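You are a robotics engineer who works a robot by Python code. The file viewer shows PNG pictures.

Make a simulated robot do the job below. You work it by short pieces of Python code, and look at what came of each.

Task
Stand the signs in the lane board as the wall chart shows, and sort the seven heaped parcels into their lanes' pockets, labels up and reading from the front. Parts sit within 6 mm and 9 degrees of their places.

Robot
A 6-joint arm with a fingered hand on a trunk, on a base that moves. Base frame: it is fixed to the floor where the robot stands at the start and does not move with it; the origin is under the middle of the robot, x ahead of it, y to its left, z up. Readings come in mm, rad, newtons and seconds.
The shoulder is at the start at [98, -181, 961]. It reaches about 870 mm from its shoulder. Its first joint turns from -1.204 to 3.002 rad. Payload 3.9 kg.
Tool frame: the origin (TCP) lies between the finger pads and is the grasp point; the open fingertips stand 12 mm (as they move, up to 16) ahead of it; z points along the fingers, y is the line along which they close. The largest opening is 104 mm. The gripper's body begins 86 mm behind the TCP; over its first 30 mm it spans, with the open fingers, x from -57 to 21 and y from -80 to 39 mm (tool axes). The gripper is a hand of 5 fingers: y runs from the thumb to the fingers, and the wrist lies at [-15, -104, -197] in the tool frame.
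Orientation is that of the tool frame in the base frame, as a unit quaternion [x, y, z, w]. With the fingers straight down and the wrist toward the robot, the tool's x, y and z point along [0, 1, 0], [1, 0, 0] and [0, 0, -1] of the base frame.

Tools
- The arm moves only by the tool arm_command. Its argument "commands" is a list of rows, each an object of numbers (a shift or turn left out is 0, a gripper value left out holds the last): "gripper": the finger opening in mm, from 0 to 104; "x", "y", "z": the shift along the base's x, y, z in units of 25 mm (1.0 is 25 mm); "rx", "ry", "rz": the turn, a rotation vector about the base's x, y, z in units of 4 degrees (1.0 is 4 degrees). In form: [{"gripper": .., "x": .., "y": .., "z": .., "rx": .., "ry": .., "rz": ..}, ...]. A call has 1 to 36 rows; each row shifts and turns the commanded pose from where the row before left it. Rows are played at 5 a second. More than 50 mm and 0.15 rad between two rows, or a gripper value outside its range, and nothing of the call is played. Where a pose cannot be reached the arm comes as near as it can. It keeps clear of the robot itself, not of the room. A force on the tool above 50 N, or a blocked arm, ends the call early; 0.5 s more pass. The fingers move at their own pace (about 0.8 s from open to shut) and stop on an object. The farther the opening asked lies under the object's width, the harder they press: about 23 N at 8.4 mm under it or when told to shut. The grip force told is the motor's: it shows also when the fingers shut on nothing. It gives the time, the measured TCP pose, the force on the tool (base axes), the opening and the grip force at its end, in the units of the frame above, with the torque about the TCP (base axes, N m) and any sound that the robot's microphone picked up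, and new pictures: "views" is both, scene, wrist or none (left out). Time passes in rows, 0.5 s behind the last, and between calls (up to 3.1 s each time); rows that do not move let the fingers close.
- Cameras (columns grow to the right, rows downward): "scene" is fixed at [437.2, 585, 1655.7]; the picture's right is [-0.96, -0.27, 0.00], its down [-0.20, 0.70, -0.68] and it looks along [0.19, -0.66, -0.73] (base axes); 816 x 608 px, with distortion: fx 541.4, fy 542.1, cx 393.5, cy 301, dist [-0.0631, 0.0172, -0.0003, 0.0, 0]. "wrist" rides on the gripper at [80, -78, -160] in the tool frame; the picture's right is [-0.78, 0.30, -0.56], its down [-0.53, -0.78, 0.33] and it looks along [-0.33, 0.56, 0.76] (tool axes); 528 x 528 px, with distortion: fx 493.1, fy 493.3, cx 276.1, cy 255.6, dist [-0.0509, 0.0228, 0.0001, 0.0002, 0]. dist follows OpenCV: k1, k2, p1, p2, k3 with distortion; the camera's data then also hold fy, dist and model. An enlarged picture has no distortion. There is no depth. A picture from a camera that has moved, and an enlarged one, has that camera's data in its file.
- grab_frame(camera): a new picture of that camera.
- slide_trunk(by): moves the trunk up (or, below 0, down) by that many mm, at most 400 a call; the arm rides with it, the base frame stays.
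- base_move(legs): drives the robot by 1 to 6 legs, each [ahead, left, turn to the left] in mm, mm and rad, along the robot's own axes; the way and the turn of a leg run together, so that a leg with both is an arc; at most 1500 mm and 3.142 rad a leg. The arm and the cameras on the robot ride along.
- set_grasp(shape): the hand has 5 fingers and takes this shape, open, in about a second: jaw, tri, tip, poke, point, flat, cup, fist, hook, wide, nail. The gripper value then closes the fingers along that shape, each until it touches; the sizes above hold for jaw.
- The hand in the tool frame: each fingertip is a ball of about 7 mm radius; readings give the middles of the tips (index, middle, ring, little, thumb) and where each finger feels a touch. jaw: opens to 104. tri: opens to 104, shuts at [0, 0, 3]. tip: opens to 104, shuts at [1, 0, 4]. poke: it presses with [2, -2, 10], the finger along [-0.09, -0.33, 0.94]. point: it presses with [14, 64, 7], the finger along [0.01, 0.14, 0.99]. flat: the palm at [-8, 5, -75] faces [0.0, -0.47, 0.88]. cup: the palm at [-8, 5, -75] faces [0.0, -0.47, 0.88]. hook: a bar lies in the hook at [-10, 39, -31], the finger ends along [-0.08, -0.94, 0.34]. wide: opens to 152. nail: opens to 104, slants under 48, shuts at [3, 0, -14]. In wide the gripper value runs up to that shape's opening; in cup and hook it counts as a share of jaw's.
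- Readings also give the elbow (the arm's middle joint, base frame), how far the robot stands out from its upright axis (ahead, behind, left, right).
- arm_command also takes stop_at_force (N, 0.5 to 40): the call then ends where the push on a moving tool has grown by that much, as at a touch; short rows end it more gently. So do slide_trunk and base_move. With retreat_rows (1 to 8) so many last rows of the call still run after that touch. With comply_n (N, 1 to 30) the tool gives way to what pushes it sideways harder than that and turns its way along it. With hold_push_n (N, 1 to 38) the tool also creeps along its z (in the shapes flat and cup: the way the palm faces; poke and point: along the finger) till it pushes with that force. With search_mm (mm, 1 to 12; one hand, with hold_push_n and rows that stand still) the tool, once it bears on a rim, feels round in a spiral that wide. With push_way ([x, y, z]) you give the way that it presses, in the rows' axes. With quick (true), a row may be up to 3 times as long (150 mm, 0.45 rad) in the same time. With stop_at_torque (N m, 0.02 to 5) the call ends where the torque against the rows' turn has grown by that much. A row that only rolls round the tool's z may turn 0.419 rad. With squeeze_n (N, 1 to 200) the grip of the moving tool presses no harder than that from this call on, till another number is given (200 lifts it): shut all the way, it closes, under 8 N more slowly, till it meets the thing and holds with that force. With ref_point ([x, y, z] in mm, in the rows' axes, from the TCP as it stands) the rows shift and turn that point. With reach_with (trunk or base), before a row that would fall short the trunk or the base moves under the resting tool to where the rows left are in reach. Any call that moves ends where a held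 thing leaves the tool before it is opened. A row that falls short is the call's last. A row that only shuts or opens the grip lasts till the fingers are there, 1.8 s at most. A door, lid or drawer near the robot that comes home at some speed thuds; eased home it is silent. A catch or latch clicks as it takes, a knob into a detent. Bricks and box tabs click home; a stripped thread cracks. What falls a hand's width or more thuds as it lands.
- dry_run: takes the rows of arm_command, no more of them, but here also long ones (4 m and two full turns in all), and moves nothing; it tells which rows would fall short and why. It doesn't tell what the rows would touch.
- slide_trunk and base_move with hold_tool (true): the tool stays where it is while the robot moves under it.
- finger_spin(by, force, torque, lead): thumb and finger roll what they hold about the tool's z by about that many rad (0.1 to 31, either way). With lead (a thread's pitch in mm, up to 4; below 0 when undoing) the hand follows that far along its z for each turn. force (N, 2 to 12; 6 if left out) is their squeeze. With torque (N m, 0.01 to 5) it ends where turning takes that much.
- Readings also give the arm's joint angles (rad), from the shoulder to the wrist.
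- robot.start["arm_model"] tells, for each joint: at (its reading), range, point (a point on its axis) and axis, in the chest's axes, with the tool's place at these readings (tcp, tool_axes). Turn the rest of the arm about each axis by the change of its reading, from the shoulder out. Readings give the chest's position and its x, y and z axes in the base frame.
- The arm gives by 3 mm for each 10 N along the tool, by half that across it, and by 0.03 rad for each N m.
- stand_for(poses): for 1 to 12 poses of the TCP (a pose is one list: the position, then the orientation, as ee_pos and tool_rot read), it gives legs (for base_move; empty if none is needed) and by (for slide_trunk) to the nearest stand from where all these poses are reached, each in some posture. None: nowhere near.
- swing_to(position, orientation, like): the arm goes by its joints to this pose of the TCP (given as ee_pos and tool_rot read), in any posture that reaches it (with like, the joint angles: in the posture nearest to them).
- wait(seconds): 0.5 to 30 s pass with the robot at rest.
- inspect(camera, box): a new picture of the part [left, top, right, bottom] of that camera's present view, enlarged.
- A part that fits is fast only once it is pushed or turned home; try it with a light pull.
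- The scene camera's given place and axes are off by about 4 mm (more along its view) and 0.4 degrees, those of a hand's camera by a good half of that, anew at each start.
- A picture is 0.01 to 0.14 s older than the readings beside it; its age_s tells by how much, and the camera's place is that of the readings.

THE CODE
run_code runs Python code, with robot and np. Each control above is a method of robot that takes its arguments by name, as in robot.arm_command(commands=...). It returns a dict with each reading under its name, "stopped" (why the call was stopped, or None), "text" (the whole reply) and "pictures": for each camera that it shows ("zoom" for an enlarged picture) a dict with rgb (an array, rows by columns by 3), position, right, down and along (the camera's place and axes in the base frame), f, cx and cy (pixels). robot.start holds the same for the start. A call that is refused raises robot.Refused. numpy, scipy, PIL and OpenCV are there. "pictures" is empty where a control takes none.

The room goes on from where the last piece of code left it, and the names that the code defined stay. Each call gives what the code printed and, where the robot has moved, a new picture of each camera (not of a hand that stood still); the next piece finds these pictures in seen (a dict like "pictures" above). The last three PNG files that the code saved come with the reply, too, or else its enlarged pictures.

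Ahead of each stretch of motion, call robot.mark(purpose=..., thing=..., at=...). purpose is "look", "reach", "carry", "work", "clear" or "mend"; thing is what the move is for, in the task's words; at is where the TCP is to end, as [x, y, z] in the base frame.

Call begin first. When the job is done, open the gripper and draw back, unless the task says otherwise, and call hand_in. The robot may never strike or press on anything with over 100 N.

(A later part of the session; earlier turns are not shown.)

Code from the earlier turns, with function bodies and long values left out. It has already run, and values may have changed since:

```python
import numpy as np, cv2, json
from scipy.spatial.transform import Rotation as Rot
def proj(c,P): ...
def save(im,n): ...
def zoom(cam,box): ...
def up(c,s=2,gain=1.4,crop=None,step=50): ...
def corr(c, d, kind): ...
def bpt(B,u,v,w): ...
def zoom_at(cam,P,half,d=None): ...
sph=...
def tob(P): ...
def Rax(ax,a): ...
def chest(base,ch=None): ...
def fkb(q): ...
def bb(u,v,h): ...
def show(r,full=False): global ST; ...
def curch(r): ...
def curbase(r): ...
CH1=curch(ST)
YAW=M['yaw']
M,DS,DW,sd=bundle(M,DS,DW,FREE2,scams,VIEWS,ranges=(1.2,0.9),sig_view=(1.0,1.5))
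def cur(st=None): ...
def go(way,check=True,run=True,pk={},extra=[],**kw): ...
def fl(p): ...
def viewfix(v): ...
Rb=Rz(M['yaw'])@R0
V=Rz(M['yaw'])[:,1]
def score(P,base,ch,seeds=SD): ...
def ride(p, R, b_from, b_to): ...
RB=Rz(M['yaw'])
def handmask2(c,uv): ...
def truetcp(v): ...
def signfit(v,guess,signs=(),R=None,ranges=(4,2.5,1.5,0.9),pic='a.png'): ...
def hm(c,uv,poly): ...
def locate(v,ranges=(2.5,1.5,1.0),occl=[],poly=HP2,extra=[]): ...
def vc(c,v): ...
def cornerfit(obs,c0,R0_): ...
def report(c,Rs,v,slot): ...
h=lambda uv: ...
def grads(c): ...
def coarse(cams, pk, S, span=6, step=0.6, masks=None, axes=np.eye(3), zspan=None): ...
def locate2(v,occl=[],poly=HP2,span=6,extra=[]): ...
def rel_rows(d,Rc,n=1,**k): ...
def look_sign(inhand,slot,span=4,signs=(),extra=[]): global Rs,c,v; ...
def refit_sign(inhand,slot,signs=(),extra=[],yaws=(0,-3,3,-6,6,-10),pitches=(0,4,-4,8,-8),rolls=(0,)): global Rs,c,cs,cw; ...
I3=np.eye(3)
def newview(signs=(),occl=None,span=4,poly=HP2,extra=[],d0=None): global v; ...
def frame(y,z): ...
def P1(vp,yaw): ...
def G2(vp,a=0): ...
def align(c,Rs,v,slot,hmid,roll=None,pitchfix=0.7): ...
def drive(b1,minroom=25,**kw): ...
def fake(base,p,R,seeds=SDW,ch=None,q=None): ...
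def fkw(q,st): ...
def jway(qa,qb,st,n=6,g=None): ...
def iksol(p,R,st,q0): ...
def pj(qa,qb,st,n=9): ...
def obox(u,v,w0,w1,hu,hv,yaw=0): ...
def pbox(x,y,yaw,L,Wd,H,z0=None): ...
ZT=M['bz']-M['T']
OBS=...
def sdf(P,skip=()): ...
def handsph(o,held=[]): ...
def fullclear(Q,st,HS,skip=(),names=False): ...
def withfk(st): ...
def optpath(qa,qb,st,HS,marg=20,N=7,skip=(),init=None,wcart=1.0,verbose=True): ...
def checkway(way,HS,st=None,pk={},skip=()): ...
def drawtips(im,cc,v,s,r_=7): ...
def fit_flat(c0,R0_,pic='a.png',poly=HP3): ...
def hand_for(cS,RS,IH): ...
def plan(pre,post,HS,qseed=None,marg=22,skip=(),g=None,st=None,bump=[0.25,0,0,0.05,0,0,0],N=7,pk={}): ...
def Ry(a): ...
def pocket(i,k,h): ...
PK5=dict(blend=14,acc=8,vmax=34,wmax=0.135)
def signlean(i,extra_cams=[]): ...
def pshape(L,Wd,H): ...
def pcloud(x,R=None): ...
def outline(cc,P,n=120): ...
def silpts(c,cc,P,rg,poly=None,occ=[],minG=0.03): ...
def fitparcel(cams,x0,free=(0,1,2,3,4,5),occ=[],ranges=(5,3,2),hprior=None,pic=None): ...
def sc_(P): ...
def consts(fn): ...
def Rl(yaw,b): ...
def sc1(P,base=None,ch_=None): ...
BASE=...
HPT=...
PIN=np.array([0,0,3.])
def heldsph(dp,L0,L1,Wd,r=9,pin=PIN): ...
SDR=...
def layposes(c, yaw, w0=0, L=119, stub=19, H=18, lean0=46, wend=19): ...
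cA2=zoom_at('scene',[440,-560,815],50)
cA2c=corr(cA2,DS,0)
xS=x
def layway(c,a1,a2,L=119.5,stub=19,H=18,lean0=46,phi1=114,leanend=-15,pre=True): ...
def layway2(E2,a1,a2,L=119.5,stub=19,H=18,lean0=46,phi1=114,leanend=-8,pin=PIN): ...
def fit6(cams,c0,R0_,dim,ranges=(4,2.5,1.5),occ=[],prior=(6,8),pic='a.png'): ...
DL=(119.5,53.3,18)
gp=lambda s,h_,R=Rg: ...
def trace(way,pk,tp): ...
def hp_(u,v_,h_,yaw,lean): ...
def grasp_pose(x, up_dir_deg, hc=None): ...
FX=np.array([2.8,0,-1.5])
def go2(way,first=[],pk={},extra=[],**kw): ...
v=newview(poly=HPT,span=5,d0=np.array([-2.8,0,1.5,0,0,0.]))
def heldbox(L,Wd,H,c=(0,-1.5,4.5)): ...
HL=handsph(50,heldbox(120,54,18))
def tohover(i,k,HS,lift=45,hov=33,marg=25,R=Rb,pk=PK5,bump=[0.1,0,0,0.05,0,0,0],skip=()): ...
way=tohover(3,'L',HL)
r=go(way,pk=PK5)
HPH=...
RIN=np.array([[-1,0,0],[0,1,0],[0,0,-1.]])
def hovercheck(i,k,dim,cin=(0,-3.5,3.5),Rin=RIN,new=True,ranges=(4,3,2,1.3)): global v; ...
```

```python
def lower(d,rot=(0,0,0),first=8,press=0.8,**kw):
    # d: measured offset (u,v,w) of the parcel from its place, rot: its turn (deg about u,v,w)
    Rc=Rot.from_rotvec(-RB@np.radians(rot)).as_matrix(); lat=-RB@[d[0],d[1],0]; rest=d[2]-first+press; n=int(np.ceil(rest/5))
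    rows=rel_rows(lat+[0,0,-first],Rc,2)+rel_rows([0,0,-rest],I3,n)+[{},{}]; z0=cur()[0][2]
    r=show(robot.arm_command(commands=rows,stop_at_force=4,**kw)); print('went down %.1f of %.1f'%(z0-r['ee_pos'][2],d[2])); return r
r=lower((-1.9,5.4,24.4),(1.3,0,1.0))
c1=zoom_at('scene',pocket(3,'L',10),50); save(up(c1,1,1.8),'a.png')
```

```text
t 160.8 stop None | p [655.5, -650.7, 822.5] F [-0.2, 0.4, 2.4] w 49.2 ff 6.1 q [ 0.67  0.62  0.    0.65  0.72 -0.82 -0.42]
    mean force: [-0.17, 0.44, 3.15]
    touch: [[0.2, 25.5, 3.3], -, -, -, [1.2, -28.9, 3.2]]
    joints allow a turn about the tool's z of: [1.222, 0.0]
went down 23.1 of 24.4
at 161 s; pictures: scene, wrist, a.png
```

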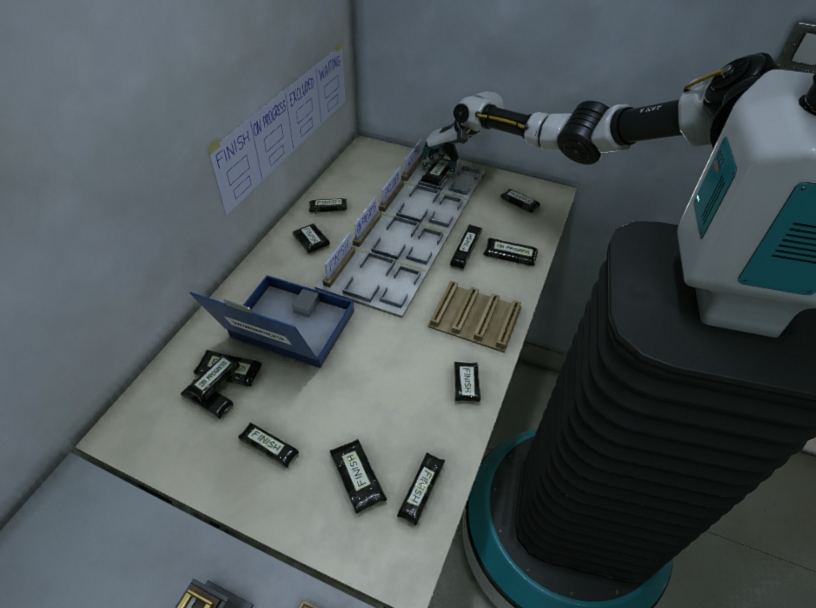

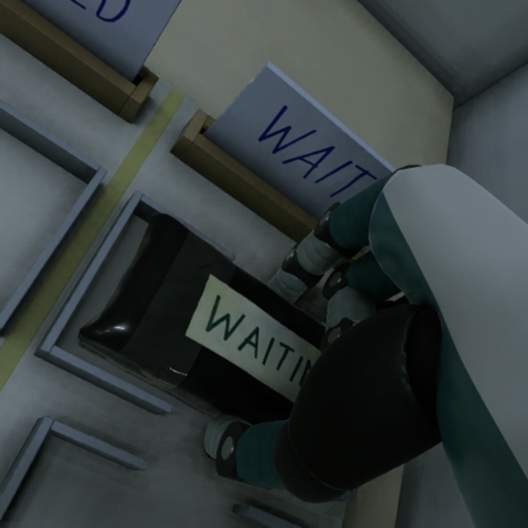

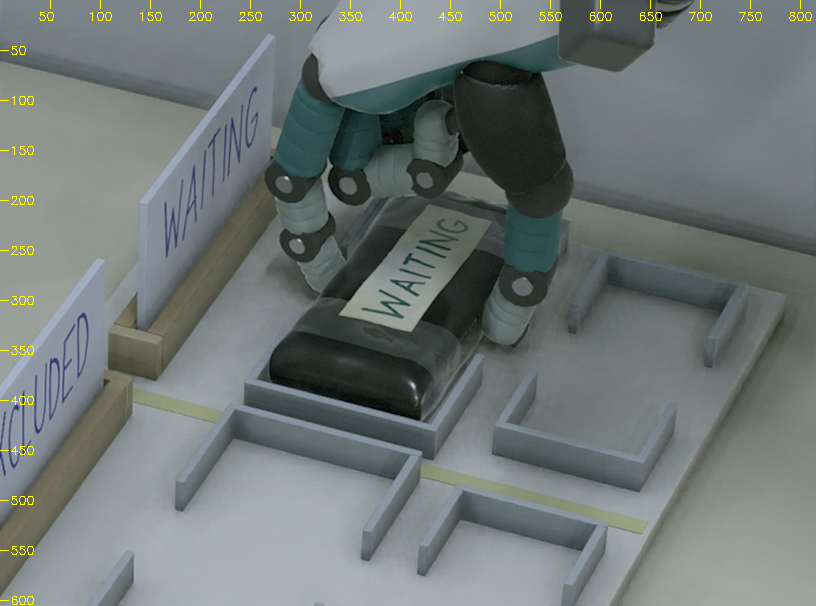

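```python
st=withfk(ST); pc,Rc=chest(curbase(st),curch(st))
x,res_,n,ims=fitparcel([sc_(np.r_[xS[:2],812])],xS,free=(0,1,2),ranges=(3,2,1.5),hprior=20,pic=None); print(x,res_); xS=x
yawS=xS[2]+90-YAW; print(yawS,tob(np.r_[xS[:2],812]))
def Rtl(yaw,tilt,lean=0): R=Rl(yaw,lean); return Rax(R[:,0],tilt)@R
for tilt,lean in((0,0),(8,0),(-8,0),(10,15),(10,-15)):
    R=Rtl(yawS,tilt,lean); P_=np.r_[xS[:2],ZT+12]-R@PIN
    s,q=score([(P_,R)],curbase(ST),CH1,SDR); p_,R_,J,_=fkb(q); Jw=J[0]@Rc.T+pc
    print(tilt,lean,s.round(),q[0].round(2),'z dir',(RB.T@R[:,2]).round(2)); print('   ',tob(Jw[3:]).round().tolist())
print(OBS['wallR'], tob(OBS['wallR'][0]))
print(robot.start['arm_model'])
```

```text
[ 421.7 -589.2  -24.    97.    36.5   20.   803. ] 0.38
74.30828062657818 [-228.  -194.6    1.1]
0 0 [-19.] [-0.1  1.1  0.   1.3  1.8 -1.3 -1.6] z dir [ 0.  0. -1.]
    [[-511.0, -193.0, 334.0], [-424.0, -230.0, 296.0], [-241.0, -297.0, 205.0], [-232.0, -265.0, 161.0]]
8 0 [9.] [-0.2  1.1  0.   1.4  1.6 -1.2 -1.4] z dir [-0.  -0.1 -1. ]
    [[-518.0, -196.0, 336.0], [-426.0, -220.0, 299.0], [-233.0, -269.0, 217.0], [-226.0, -243.0, 169.0]]
-8 0 [-45.] [-0.   1.1  0.   1.1  1.9 -1.4 -1.8] z dir [ 0.   0.1 -1. ]
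    [[-499.0, -186.0, 325.0], [-418.0, -234.0, 286.0], [-248.0, -323.0, 188.0], [-238.0, -285.0, 149.0]]
10 15 [14.] [-0.6  1.4  0.   1.7  1.9 -0.6 -1.5] z dir [ 0.2 -0.2 -0.9]
    [[-526.0, -228.0, 421.0], [-446.0, -235.0, 359.0], [-285.0, -247.0, 216.0], [-267.0, -226.0, 169.0]]
10 -15 [1.] [ 0.2  0.9  0.   1.1  1.4 -1.7 -1.4] z dir [-0.3 -0.1 -0.9]
    [[-455.0, -145.0, 288.0], [-366.0, -185.0, 258.0], [-178.0, -277.0, 208.0], [-184.0, -249.0, 161.0]]
(array([ 609.8, -879.7,  860.9]), array([1500.,  100.,  850.]), array([[ 1. ,  0.1,  0. ],
       [-0.1,  1. , -0. ],
       [-0. ,  0. ,  1. ]])) [  -0. -455.   50.]
{'at': [1.57202, 1.91044, 0.0, 2.12284, -0.98559, 1.89997, -2.59478], 'range': [[-1.15192, 2.96706], [-0.40143, 2.56563], [0.0, 0.0], [0.03491, 2.51327], [-2.86234, 2.86234], [-2.00713, 2.00713], [-3.00197, 3.00197]], 'point': [[38.4, -108.1, 1.1], [38.4, -177.8, 1.3], [5.2, -271.4, 1.6], [-72.4, -489.6, 32.0], [-64.1, -465.3, 130.2], [-45.8, -310.3, 278.2], [0.2, -310.6, 248.1]], 'axis': [[-0.0012, -1.0, 0.0034], [0.0024, -0.0034, -1.0], [0.0, 0.0, 0.0], [-0.9425, 0.3343, -0.0034], [0.1733, 0.4971, 0.8502], [-0.2823, 0.8521, -0.4407], [0.8369, -0.0058, -0.5474]], 'slides': [False, False, False, False, False, False, False], 'tcp': [119.3, -296.7, 127.9], 'tool_axes': [[0.0027, 1.0, -0.0065], [0.9408, -0.0004, 0.3389], [0.3389, -0.007, -0.9408]]}
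at 161 s; pictures: 501_zoom.png
```

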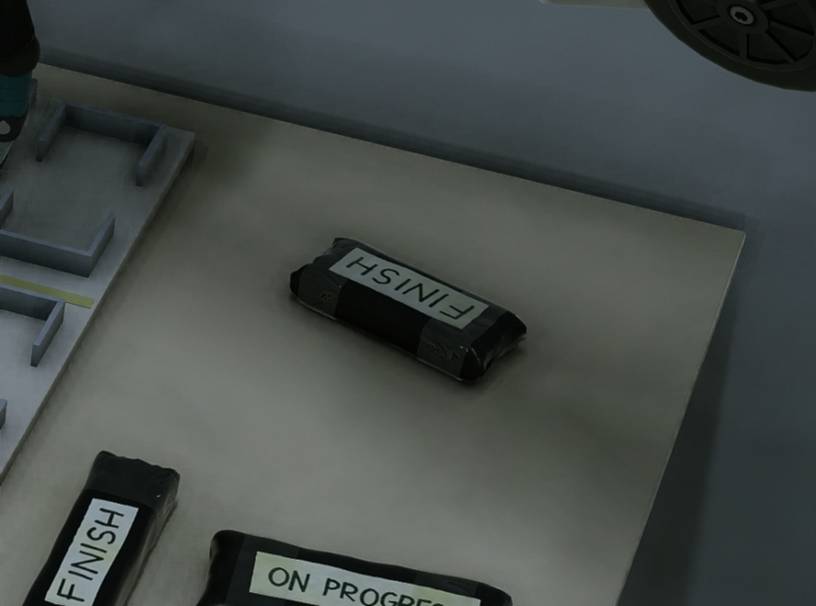

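```python
def wristcyl(q,st):
    pc,Rc=chest(curbase(st),curch(st)); p_,R_,J,A=fkb(np.atleast_2d(q)); return J@Rc.T+pc,A@Rc.T
def wallgap(q,st):
    Jw,A=wristcyl(q,st); out=[]
    for j,lo,hi,r in((5,-30,44,41),(5,-98,-30,38),(3,-60,60,58)):
        a=A[:,j]; av=a@V; ve=np.minimum(tob(Jw[:,j]+a*lo)[:,1],tob(Jw[:,j]+a*hi)[:,1])-r*np.sqrt(1-av**2); out.append(ve+355)
    return np.array(out).T
for tilt,lean in((0,0),(5,0),(8,0),(8,6),(10,0)):
    R=Rtl(yawS,tilt,lean); P_=np.r_[xS[:2],ZT+12]-R@PIN
    s,q=score([(P_,R),(P_+[0,0,50],R)],curbase(ST),CH1,SDR); print(tilt,lean,q.round(2).tolist(),wallgap(q,ST).round().tolist())
# check of the cylinder model on the present picture
cs=robot.grab_frame(camera='scene')['pictures']['scene']; Jw,A=wristcyl(np.array(ST['joint angles']),ST); cz=zoom_at('scene',Jw[0,5],68); czc=corr(cz,DS,0); im=up(cz,1,1.3)
for j,lo,hi,r in((5,-30,44,41),(5,-98,-30,38)):
    a=A[0,j]; e1=np.cross(a,[0,0,1]); e1/=np.linalg.norm(e1); e2=np.cross(a,e1); t=np.linspace(0,2*np.pi,40)[:,None]
    for s_ in(lo,hi): cv2.polylines(im,[(proj(czc,Jw[0,j]+a*s_+r*(np.cos(t)*e1+np.sin(t)*e2))*8).astype(np.int32)],True,(255,0,0),1,cv2.LINE_AA,3)
save(im,'a.png')
```

```text
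0 0 [[-0.13, 1.09, 0.0, 1.29, 1.82, -1.26, -1.6], [-0.29, 1.31, 0.0, 1.42, 2.05, -1.14, -1.57]] [[-2.0, 56.0, 83.0], [-2.0, 57.0, 66.0]]
5 0 [[-0.17, 1.1, 0.0, 1.38, 1.72, -1.22, -1.5], [-0.33, 1.34, 0.0, 1.5, 1.96, -1.08, -1.47]] [[16.0, 79.0, 82.0], [16.0, 80.0, 65.0]]
8 0 [[-0.18, 1.1, 0.0, 1.43, 1.65, -1.21, -1.43], [-0.35, 1.35, 0.0, 1.55, 1.89, -1.06, -1.4]] [[28.0, 93.0, 82.0], [28.0, 94.0, 65.0]]
8 6 [[-0.34, 1.2, 0.0, 1.52, 1.74, -0.98, -1.47], [-0.7, 1.67, 0.0, 1.58, 2.36, -0.66, -1.67]] [[34.0, 100.0, 70.0], [33.0, 95.0, 63.0]]
10 0 [[-0.19, 1.09, 0.0, 1.45, 1.6, -1.21, -1.39], [-0.35, 1.35, 0.0, 1.57, 1.84, -1.06, -1.35]] [[35.0, 103.0, 82.0], [36.0, 103.0, 65.0]]
at 161 s; pictures: a.png
```

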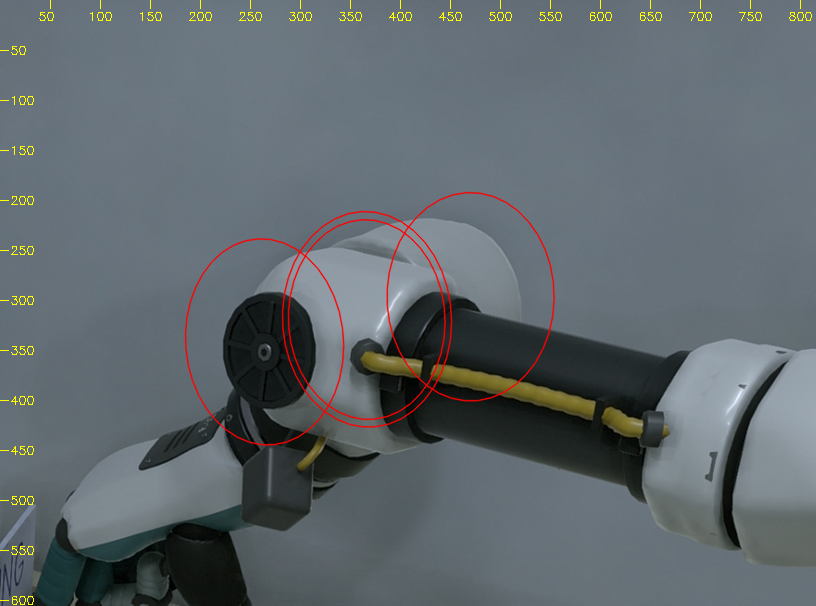

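```python
OBS['pk3L']=obox(M['uL'],-216,0,18,27,60)
RS_=Rtl(yawS,6); GSp=np.r_[xS[:2],ZT+11.3]-RS_@PIN
p,R=cur(); HV=GSp+FX+[0,0,40]
way=plan([(p+[0,0,38],R,66)],[(HV,Rtl(yawS,6,-2),58)],handsph(66),marg=22,pk=PK5,bump=[0,0,0,0.05,0,0,0],g=58,skip=('pk3L',))
Q=checkway(way,handsph(66),pk=PK5,skip=('pk3L','board')); print(wallgap(Q,ST).min(0),Q[:,1].max())
trace(way,PK5,PIN)
```

```text
opt cost 2.0 min clear mid 22 self 175 len 244 [[-12.0, -220.0, 48.0], [-53.0, -213.0, 48.0], [-96.0, -203.0, 50.0], [-142.0, -192.0, 50.0], [-191.0, -183.0, 46.0]]
check: rows 15 ikerr 0.0 dq 0.13 margin 0.62 min clear -13 to board (sphere 0, halfrow 0) self 172
check: rows 15 ikerr 0.0 dq 0.13 margin 0.62 min clear 6 to sign3 (sphere 6, halfrow 1) self 172
[14.8 79.4 69. ] 1.2401355331915076
[  12. -222.   19.] [  12. -222.   16.] 66.0
[  12. -222.   34.] [  12. -222.   31.] 66.0
[   3. -221.   48.] [   2. -221.   45.] 58.0
[ -17. -219.   48.] [ -17. -219.   45.] 58.0
[ -37. -216.   48.] [ -37. -216.   45.] 58.0
[ -56. -212.   48.] [ -56. -212.   45.] 58.0
[ -76. -208.   49.] [ -76. -208.   46.] 58.0
[ -96. -203.   50.] [ -96. -203.   47.] 58.0
[-115. -198.   50.] [-116. -199.   47.] 58.0
[-136. -193.   50.] [-136. -194.   47.] 58.0
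[-159. -188.   49.] [-159. -189.   46.] 58.0
[-183. -185.   47.] [-183. -185.   44.] 58.0
[-204. -187.   45.] [-204. -188.   43.] 58.0
[-218. -192.   45.] [-218. -192.   42.] 58.0
[-225. -194.   45.] [-225. -194.   42.] 58.0
at 161 s; pictures: none, as the robot has not moved
```

```python
def tipsph(o,held=[]):
    a=o/2; S=[(0,a+7,4,7),(0,-a-8,3,8),(2,a*.8+15,-16,9),(5,a*.5+27,-38,10),(-10,29,-36,10),(-10,1,-34,9),(8,26,-80,13),(-12,27,-82,13),(-30,25,-82,13),(-45,20,-80,13),
       (-28,22,-42,10),(-27,-2,-42,9),(-42,15,-50,10),(0,-a*.8-22,-20,10),(0,-a*.45-32,-47,15),(0,-42,-75,18),(-18,-8,-103,38),(-15,-52,-130,42),(86,-86,-170,30)]
    return np.array(S+list(held),float)
robot.mark(purpose='reach',thing='FINISH small parcel',at=fl(HV))
r=go2(way,first=[dict(gripper=66)],pk=PK5)
def placed(i,k,dim,pic='b.png',cams=[]):
    c=pocket(i,k,0); x,res_,n,ims=fitparcel([sc_(c+[0,0,10])]+cams,[c[0],c[1],M['yaw']+90,*dim,c[2]],free=(0,1,2),ranges=(3,2,1.3),hprior=dim[2],pic=None)
    print('lane',i,k,'du,dv',(RB.T@(np.r_[x[:2],0]-np.r_[c[:2],0]))[:2].round(1),'yaw %.1f'%(x[2]-M['yaw']-90),res_,n); return ims
ims=placed(3,'L',(119,52.5,18))
v=newview(poly=HPT,span=5,d0=np.array([-2.8,0,1.5,0,0,0.])); print(viewfix(v))
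zc=zoom_at('wrist',np.r_[xS[:2],812]+viewfix(v),170); zcc=vc(zc,v)
x,res_,n,ims2=fitparcel([(cA2,cA2c,None),(zc,zcc,HPT)],xS,free=(0,1,2,3,4,5),ranges=(3,2,1.5)); print(x,res_,n); save(np.hstack(ims+ims2),'a.png')
```

```text
sim: n 16 err 0.0 margin 0.56 self 172 room 15 dq 0.13 q [-0.2   1.21  0.    1.44  1.8  -1.22 -1.42]
t 165.7 stop None | p [425.0, -588.0, 853.1] F [-0.5, -0.1, 1.1] w 57.6 ff 0.0 q [-0.24  1.24  0.    1.47  1.82 -1.18 -1.41]
    joints allow a turn about the tool's z of: [0.349, -0.698]
lane 3 L du,dv [-0.3 -2.5] yaw -0.4 0.46 85
coarse [-1.5  0.5  1. ] 0.99 253 view [-2.5  1.5  1.9 -1.6  0.3  1.6] 479 0.14
[ 2.5 -1.5 -1.9]
[ 420.9 -589.9  -25.8   95.1   35.8   19.6  803. ] 0.31 202
at 166 s; pictures: scene, wrist, a.png
```

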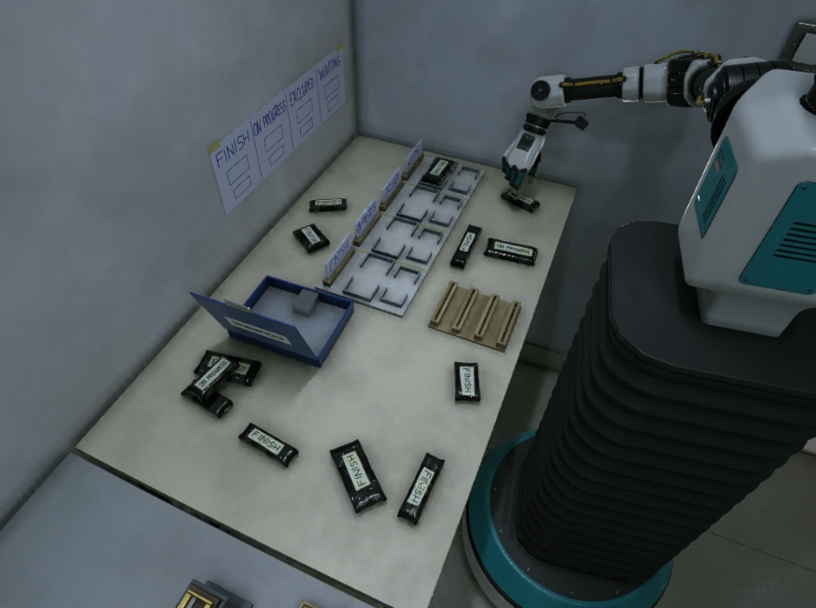

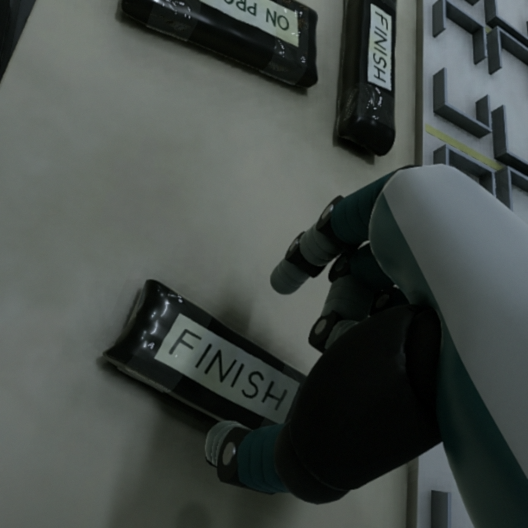

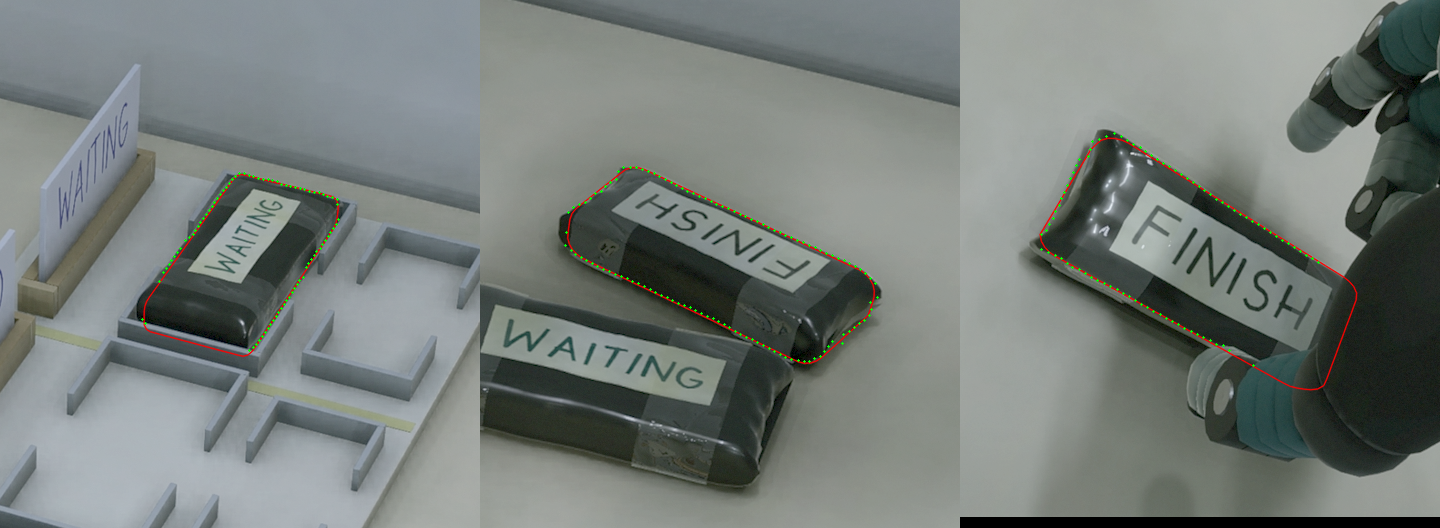

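```python
xS=x; yawS=xS[2]+0.5+90-YAW; RS_=Rtl(yawS,6); G=np.r_[xS[:2]+[0.4,0.3],ZT+11.3]-RS_@PIN+viewfix(v)
robot.mark(purpose='reach',thing='FINISH small parcel',at=fl(G))
Q=checkway([(G,RS_,54)],tipsph(54),pk=PK5,skip=('fS','table')); print(wallgap(Q,ST).min(0))
r=go2([(G,RS_,54)],pk=dict(acc=7,vmax=20,vend=4),extra=[dict(gripper=0),{}],squeeze_n=6); print(r['fingertips'])
```

```text
check: rows 4 ikerr 0.0 dq 0.04 margin 0.82 min clear 16 to wallR (sphere -2, halfrow 8) self 253
[16.8 81.  68.7]
sim: n 7 err 0.0 margin 0.80 self 249 room 15 dq 0.05 q [-0.17  1.09  0.    1.37  1.69 -1.21 -1.47]
t 169.0 stop None | p [423.5, -593.0, 816.8] F [1.1, -0.1, 0.3] w 35.0 ff 5.7 q [-0.19  1.11  0.    1.39  1.72 -1.19 -1.47]
    mean force: [0.05, -0.46, 0.1]
    touch: [[0.0, 18.4, 5.2], -, -, -, [-0.3, -20.5, 2.9]]
    joints allow a turn about the tool's z of: [0.698, -0.873]
[[0.2, 23.2, 4.1], [-8.8, -2.9, -54.0], [-25.2, -6.7, -62.1], [-35.5, -7.8, -67.9], [0.4, -25.4, 2.7]]
at 169 s; pictures: scene, wrist
```

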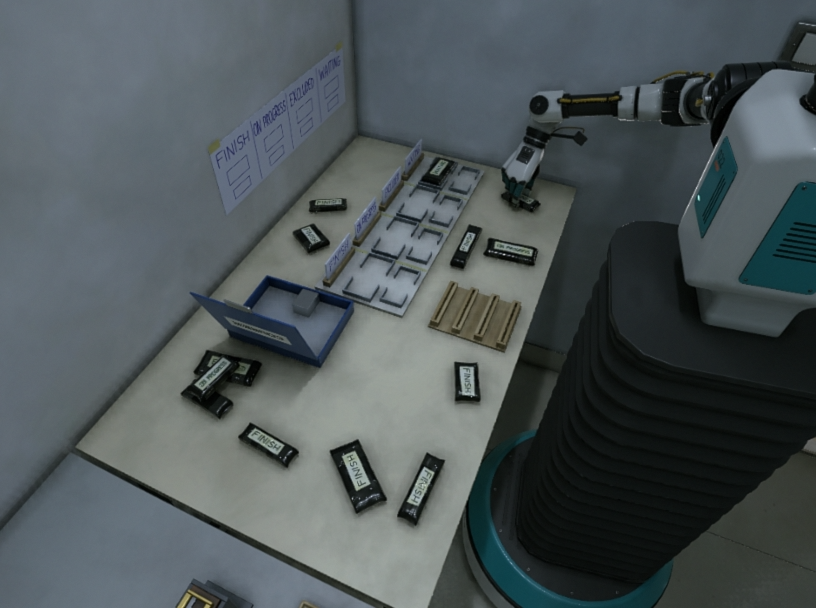

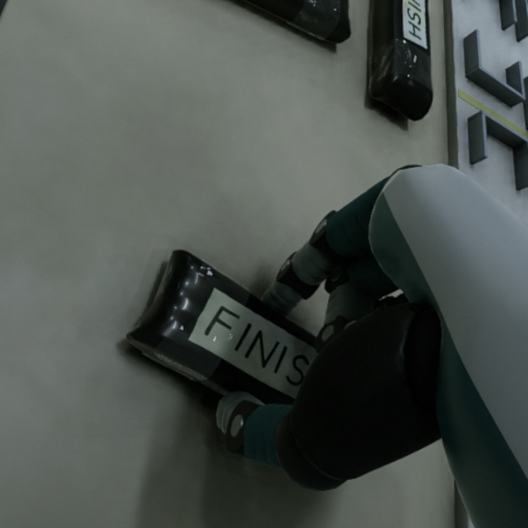

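```python
OBS.pop('fS',None)
x,res_,n,ims=fitparcel([sc_(bpt(M,-253,5,0))],[*bpt(M,-253,5,0)[:2],YAW+7,119,52.5,18,ZT],free=(0,1,2),ranges=(6,3,2,1.5),hprior=18,pic='a.png'); xO=x; print(x,res_,tob(np.r_[x[:2],0])); OBS['opL']=pbox(*xO[:6])
GOp,RO=grasp_pose(xO,xO[2]-90,10.5); RT6=Rtl(0,6)
for bs in[(-640,400,18),(-640,420,16),(-625,420,16),(-650,430,20),(-625,440,14)]:
    s,q=score([(pocket(0,'S',12),RT6),(pocket(0,'S',60),RT6),(GOp,RO),(GOp+[0,0,50],RO),(pocket(1,'L',12),Rb),(pocket(1,'L',55),Rb),(pocket(0,'L',12),Rb)],bb(*bs),CH1,SDR); print(bs,s.round(),q[3].round(2))
```

```text
[ 420.4 -387.4   -2.4  119.    52.5   18.   803. ] 0.28 [-258.3    4.9 -810.9]
(-640, 400, 18) [47. 61. 38. 37. 45. 88. 45.] [-0.4  0.8  0.   2.1  0.2 -1.8  2.1]
(-640, 420, 16) [47. 64. 38. 45. 45. 88. 45.] [-0.4  0.8  0.   2.   0.2 -1.8  2. ]
(-625, 420, 16) [47. 63. 38. 48. 45. 88. 45.] [-0.5  0.9  0.   2.1  0.2 -1.8  2.1]
(-650, 430, 20) [47. 95. 38. 26. 45. 88. 45.] [-0.8  1.3  0.   2.1  0.5 -1.5  2.5]
(-625, 440, 14) [47. 67. 38. 56. 45. 88. 45.] [-0.5  0.9  0.   2.   0.2 -1.7  2.1]
at 169 s; pictures: a.png
```

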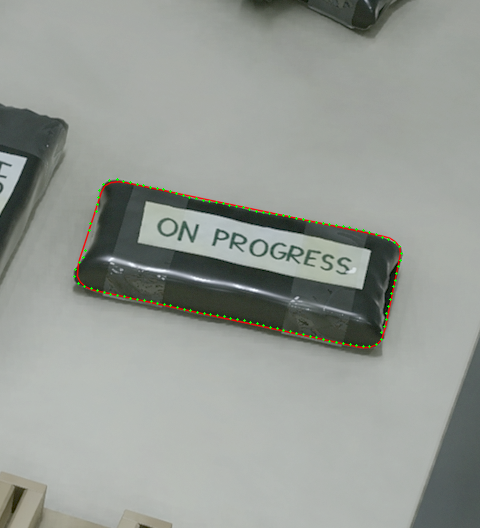

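```python
b2=bb(-625,440,14); HSs=tipsph(36,heldbox(96,37,20,(0,-1,4.5)))
pr,Rr=ride(pocket(0,'S',58)-RT6@PIN+FX,RT6,b2,curbase(ST)); print(tob(pr))
p,R=cur()
way=plan([(p+[0,0,42]+V*6,R,None)],[(pr,Rr,None)],HSs,marg=25,pk=PK5,bump=[0.05,0,0,0.05,0,0,0])
Q=checkway(way,HSs,pk=PK5,skip=('table',)); print(wallgap(Q,ST).min(0),Q[:,1].max()); trace(way,PK5,PIN)
```

```text
[-67.7   2.1  59.5]
opt cost 5.8 min clear mid 25 self 57 len 258 [[-198.0, -146.0, 33.0], [-162.0, -111.0, 44.0], [-131.0, -81.0, 56.0], [-105.0, -52.0, 55.0], [-81.0, -21.0, 56.0]]
check: rows 16 ikerr 0.0 dq 0.23 margin 0.63 min clear -1 to table (sphere 33, halfrow 0) self 57
check: rows 16 ikerr 0.0 dq 0.23 margin 0.63 min clear 14 to wallR (sphere -2, halfrow 1) self 57
[14.7 78.7 66. ] 1.284112570921793
[-226. -197.   13.] [-226. -197.   10.] 
[-226. -195.   28.] [-226. -195.   25.] 
[-222. -185.   44.] [-222. -185.   41.] 
[-207. -160.   36.] [-207. -160.   33.] 
[-188. -135.   35.] [-188. -135.   32.] 
[-166. -114.   43.] [-166. -114.   40.] 
[-148.  -97.   51.] [-148.  -97.   48.] 
[-132.  -82.   55.] [-133.  -82.   52.] 
[-120.  -68.   56.] [-120.  -68.   53.] 
[-108.  -55.   56.] [-108.  -55.   53.] 
[-97. -42.  55.] [-97. -42.  52.] 
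[-87. -29.  56.] [-87. -29.  53.] 
[-79. -17.  56.] [-79. -17.  53.] 
[-73.  -8.  58.] [-73.  -8.  55.] 
[-69.  -1.  59.] [-70.  -1.  56.] 
[-68.   2.  59.] [-68.   2.  57.]
at 169 s; pictures: none, as the robot has not moved
```

```python
way=[(p+[0,0,44]+V*10,R,None),(pr,Rr,None)]
Q=checkway(way,HSs,pk=PK5,skip=('table',)); print(wallgap(Q,ST).min(0),Q[:,1].max())
if wallgap(Q,ST).min()>12 and Q[:,1].max()<1.4:
    robot.mark(purpose='carry',thing='FINISH small parcel',at=fl(pocket(0,'S',13)))
    r=go(way,pk=PK5)
    if r and not r['stopped']:
        r=drive(b2); BASE+=1; print(r['fingertips'],tob(cur()[0]))
```

```text
check: rows 15 ikerr 0.0 dq 0.24 margin 0.63 min clear 14 to wallR (sphere -2, halfrow 0) self 57
[14.9 78.9 64.8] 1.3202873599201441
sim: n 15 err 0.0 margin 0.63 self 57 room 14 dq 0.23 q [ 0.22  0.32  0.    1.69  0.18 -1.37  0.28]
t 172.5 stop None | p [607.2, -416.4, 868.5] F [0.3, 0.8, -1.4] w 33.0 ff 6.3 q [ 0.21  0.32  0.    1.7   0.18 -1.38  0.29]
    touch: [[0.1, 17.6, 5.2], -, -, -, [-0.2, -19.6, 3.2]]
    joints allow a turn about the tool's z of: [2.269, -1.92]
drive: room 112 column 91
t 174.5 stop None | p [639.7, -199.6, 869.1] F [0.0, 0.3, 0.2] w 33.0 ff 5.7 q [ 0.22  0.32  0.    1.7   0.18 -1.38  0.28]
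    touch: [[0.4, 17.7, 5.2], -, -, -, [0.8, -20.4, 3.3]]
base at [-628.  445.] 14.5
[[0.2, 23.2, 4.1], [-8.0, -1.7, -59.0], [-25.2, -4.6, -65.3], [-36.6, -5.8, -70.8], [0.4, -25.4, 2.7]] [-68.3 222.3  58.2]
at 174 s; pictures: scene, wrist
```

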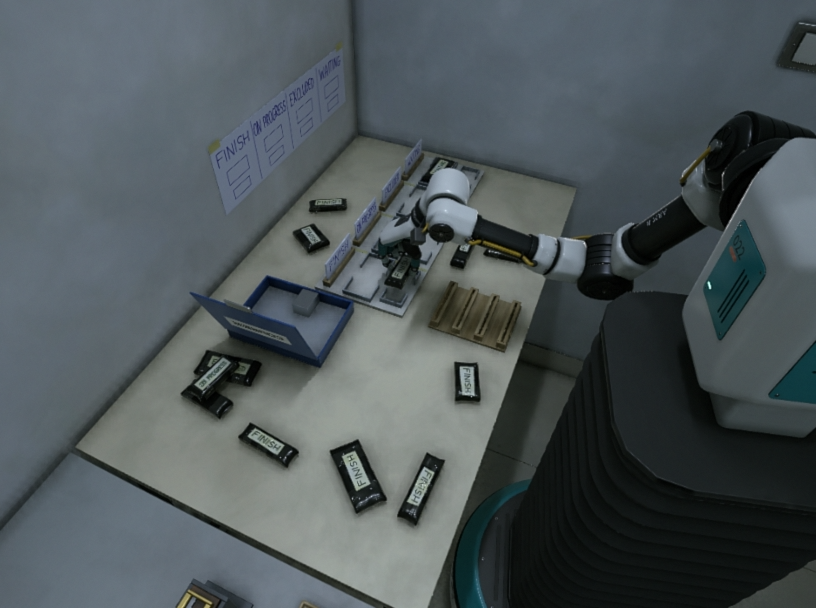

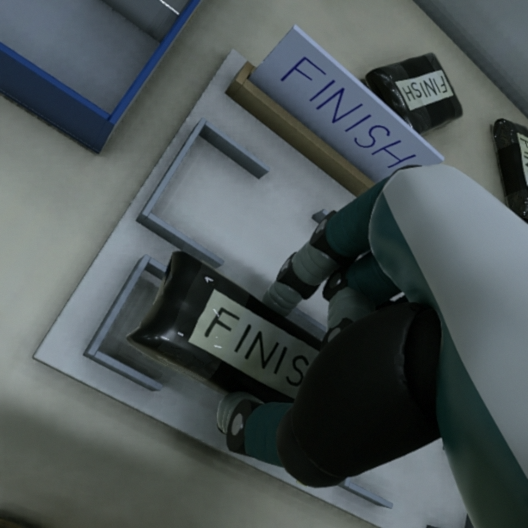

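```python
DSm=(96,36,19.6); Rin=Rax([1,0,0],-6)@RIN
HPH=np.array([[258,298],[290,245],[340,185],[400,160],[450,158],[528,215],[528,528],[330,528],[225,490],[205,445],[213,390],[285,398],[300,370],[305,325],[322,300],[285,318]],np.float32)
def ymid(): f=ST['fingertips']; return (f[0][1]-6.5+f[4][1]+7.7)/2-0.5
v=newview(occl=(np.array([0,-1,4.5]),Rin,np.array(DSm)/2+3),poly=HPH,span=6,d0=np.array([-2.8,0,1.5,0,0,0.]))
cP,RP,Rt_=hovercheck(0,'S',DSm,cin=(0,ymid(),4.4),Rin=Rin,new=False,ranges=(3,2,1.3))
pt,Rt=truetcp(v); print('by pinch',(RB.T@(pt+Rt@[0,ymid(),4.4]-pocket(0,'S',9.8))).round(1),np.degrees(RB.T@Rot.from_matrix(Rt@Rin@Rt_.T).as_rotvec()).round(1))
```

```text
coarse [-0.6 -1.8  1.2] 0.93 362 view [-3.1 -1.7  2.2 -0.7  0.1  0.5] 292 0.14
fit6 [ 0.3 -1.1 -1.2  3.9  0.1  0.6] 0.3 120
fix [ 3.1  1.7 -2.2] offset uvw [-2.9  3.2 45.2] rot about u,v,w [3.8 1.  0.5] in hand [-1.1 -0.4  5.6]
by pinch [-3.3  4.3 46.4] [-0.   0.3 -0.1]
at 174 s; pictures: a.png
```

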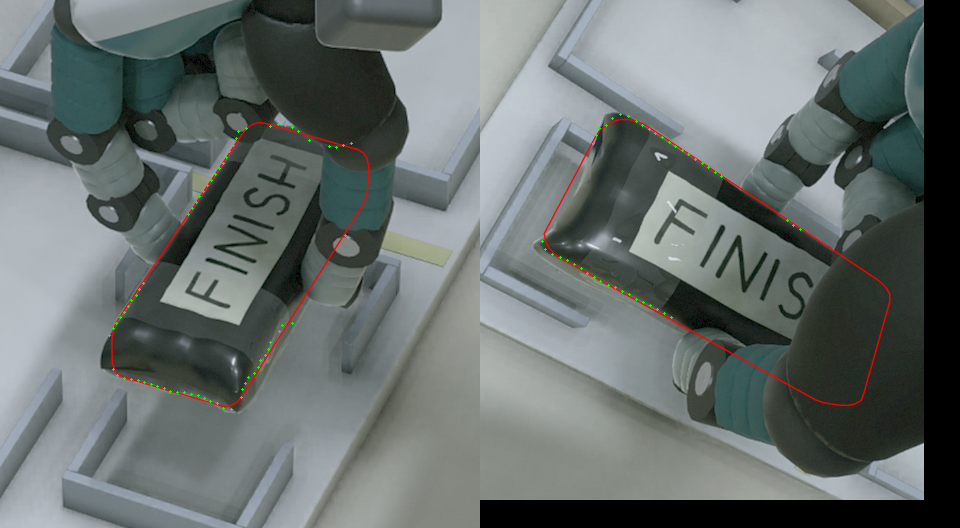

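```python
r=lower((-3.1,3.8,45.8),(1.5,0.3,0.2),first=24,press=0.5)
c1=zoom_at('scene',pocket(0,'S',10),50); save(up(c1,1,1.8),'a.png')
```

```text
t 177.8 stop stopped in row 9: the force on the tool changed by as much as was asked; the commanded pose now lies on the row's line, as far along as the tool got | p [643.2, -207.3, 825.0] F [-0.3, -0.3, 1.5] w 31.9 ff 6.0 q [ 0.2   0.29  0.    1.57  0.13 -1.24  0.26]
    mean force: [-0.27, -0.26, 3.18]
    touch: [[0.2, 17.7, 3.9], -, -, -, [-0.4, -20.2, 2.8]]
    joints allow a turn about the tool's z of: [2.094, -1.745]
    stopped in row 9: the force on the tool changed by as much as was asked; the commanded pose now lies on the row's line, as far along as the tool got
went down 44.1 of 45.8
at 178 s; pictures: scene, wrist, a.png
```

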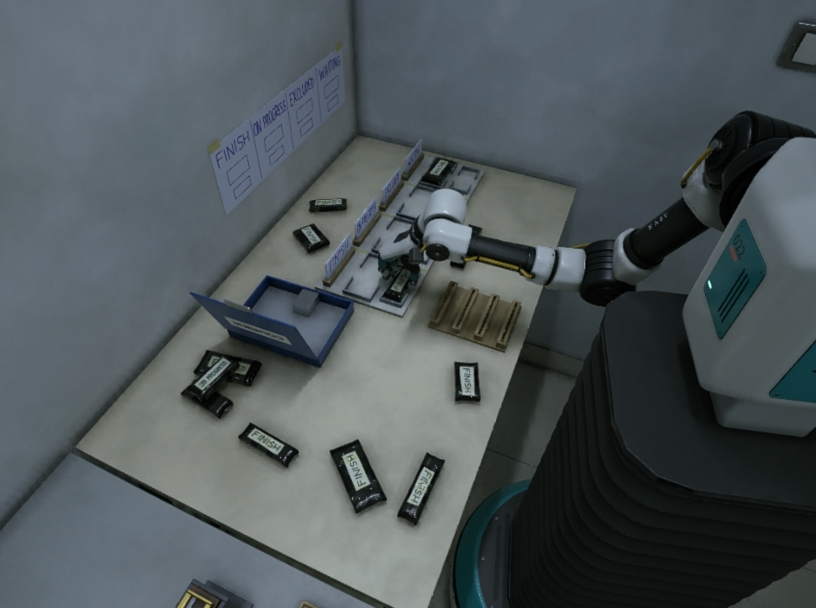

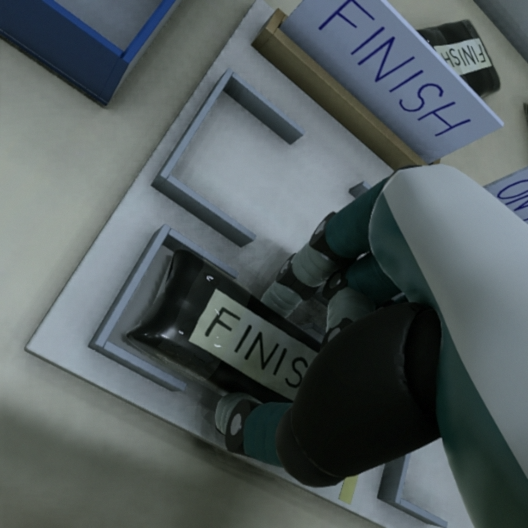

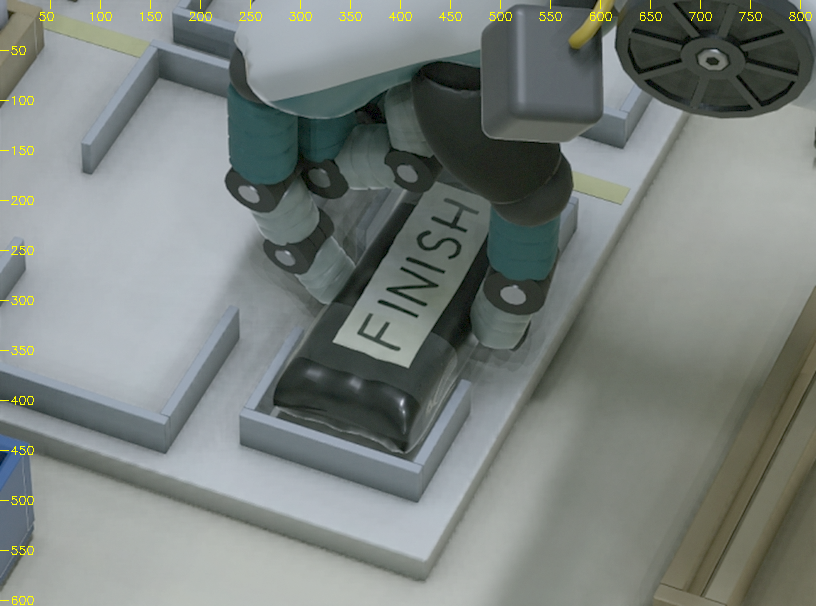

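```python
cP,RP,Rt_=hovercheck(0,'S',DSm,cin=(0,ymid(),4.6),Rin=Rin,new=True,ranges=(3,2,1.3))
pt,Rt=truetcp(v); print('by pinch',(RB.T@(pt+Rt@[0,ymid(),4.6]-pocket(0,'S',9.8))).round(1),np.degrees(RB.T@Rot.from_matrix(Rt@Rin@Rt_.T).as_rotvec()).round(1))
```

```text
coarse [-0.8  0.8 -0.8] 0.92 395 view [-4.1 -0.8  1.3 -0.2 -1.2  1.4] 344 0.13
fit6 [ 0.9 -1.3 -1.8 -0.   3.7 -2.9] 0.21 124
fix [ 4.1  0.8 -1.3] offset uvw [ 1.  -3.3 -0.5] rot about u,v,w [-1.7  3.3 -2.9] in hand [-1.2 -0.1  6.3]
by pinch [-0.  -2.1  1.2] [-1.2 -0.4 -0. ]
at 178 s; pictures: a.png
```

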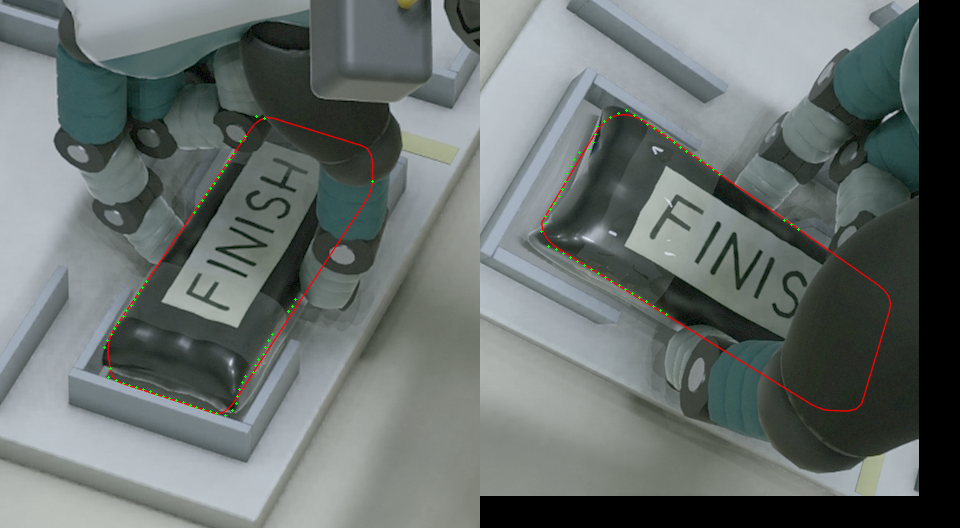

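```python
OBS['pk0S']=obox(M['uS'],216,0,20,19,49)
FX=np.array([3.2,0.8,-1.8]); p,R=cur(); HV=GOp+FX+[0,0,45]
way=plan([(p+[0,0,40],R,52)],[(HV,RO,72)],tipsph(72),marg=25,pk=PK5,bump=[0.1,0,0,0.05,0,0,0],g=72,skip=('pk0S',))
trace(way,PK5,PIN); Q=checkway(way,tipsph(72),pk=PK5,skip=('pk0S','board')); print(Q[:,1].max(),Q[:,5].max())
```

```text
opt cost 1.9 min clear mid 25 self 57 len 284 [[-85.0, 187.0, 55.0], [-119.0, 146.0, 56.0], [-153.0, 107.0, 57.0], [-189.0, 68.0, 56.0], [-228.0, 31.0, 51.0]]
check: rows 16 ikerr 0.0 dq 0.16 margin 0.29 min clear -14 to board (sphere 0, halfrow 0) self 47
[-64. 215.  22.] [-64. 215.  19.] 52.0
[-64. 215.  37.] [-64. 215.  34.] 52.0
[-69. 208.  54.] [-70. 208.  51.] 72.0
[-83. 191.  55.] [-83. 191.  52.] 72.0
[-97. 172.  55.] [-98. 173.  52.] 72.0
[-112.  154.   56.] [-113.  155.   53.] 72.0
[-128.  137.   56.] [-128.  137.   53.] 72.0
[-143.  118.   56.] [-144.  119.   54.] 72.0
[-159.  101.   57.] [-159.  101.   54.] 72.0
[-175.   83.   57.] [-176.   83.   54.] 72.0
[-192.   65.   55.] [-193.   65.   52.] 72.0
[-210.   47.   54.] [-211.   48.   51.] 72.0
[-228.   31.   51.] [-228.   31.   48.] 72.0
[-242.   18.   50.] [-242.   19.   47.] 72.0
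[-251.   10.   49.] [-251.   10.   46.] 72.0
[-255.    6.   49.] [-255.    6.   46.] 72.0
check: rows 16 ikerr 0.0 dq 0.16 margin 0.29 min clear 7 to table (sphere 0, halfrow 0) self 47
0.8766920994163535 -1.241
at 178 s; pictures: none, as the robot has not moved
```

```python
robot.mark(purpose='reach',thing='ON PROGRESS large parcel',at=fl(GOp))
r=go2(way,first=[dict(gripper=52)],pk=PK5)
ims=placed(0,'S',DSm)
cO=sc_(np.r_[xO[:2],812])
v=newview(poly=HPT,span=5); print(viewfix(v))
zc=zoom_at('wrist',np.r_[xO[:2],812]+viewfix(v),170); zcc=vc(zc,v)
x,res_,n,ims2=fitparcel([(zc,zcc,HPT)],xO,free=(0,1,2),ranges=(3,2,1.5),hprior=18); print(x,xO,res_,n); save(np.hstack(ims+ims2),'a.png')
```

```text
sim: n 17 err 0.0 margin 0.30 self 50 room 65 dq 0.16 q [-0.45  0.87  0.    1.99  0.2  -1.71  2.05]
t 183.2 stop None | p [423.0, -386.5, 860.6] F [0.5, -0.2, -0.3] w 73.7 ff 0.0 q [-0.46  0.88  0.    2.01  0.2  -1.72  2.06]
    joints allow a turn about the tool's z of: [0.349, -0.175]
lane 0 S du,dv [ 0.8 -1.9] yaw -2.2 0.3 110
coarse [-0.  -4.5  1. ] 1.0 16 view [-3.8 -4.1  2.1 -0.2 -0.1 -0.8] 19 0.19
[ 3.8  4.1 -2.1]
[ 419.  -389.9   -1.2  119.    52.5   18.   803. ] [ 420.4 -387.4   -2.4  119.    52.5   18.   803. ] 0.55 75
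at 183 s; pictures: scene, wrist, a.png
```

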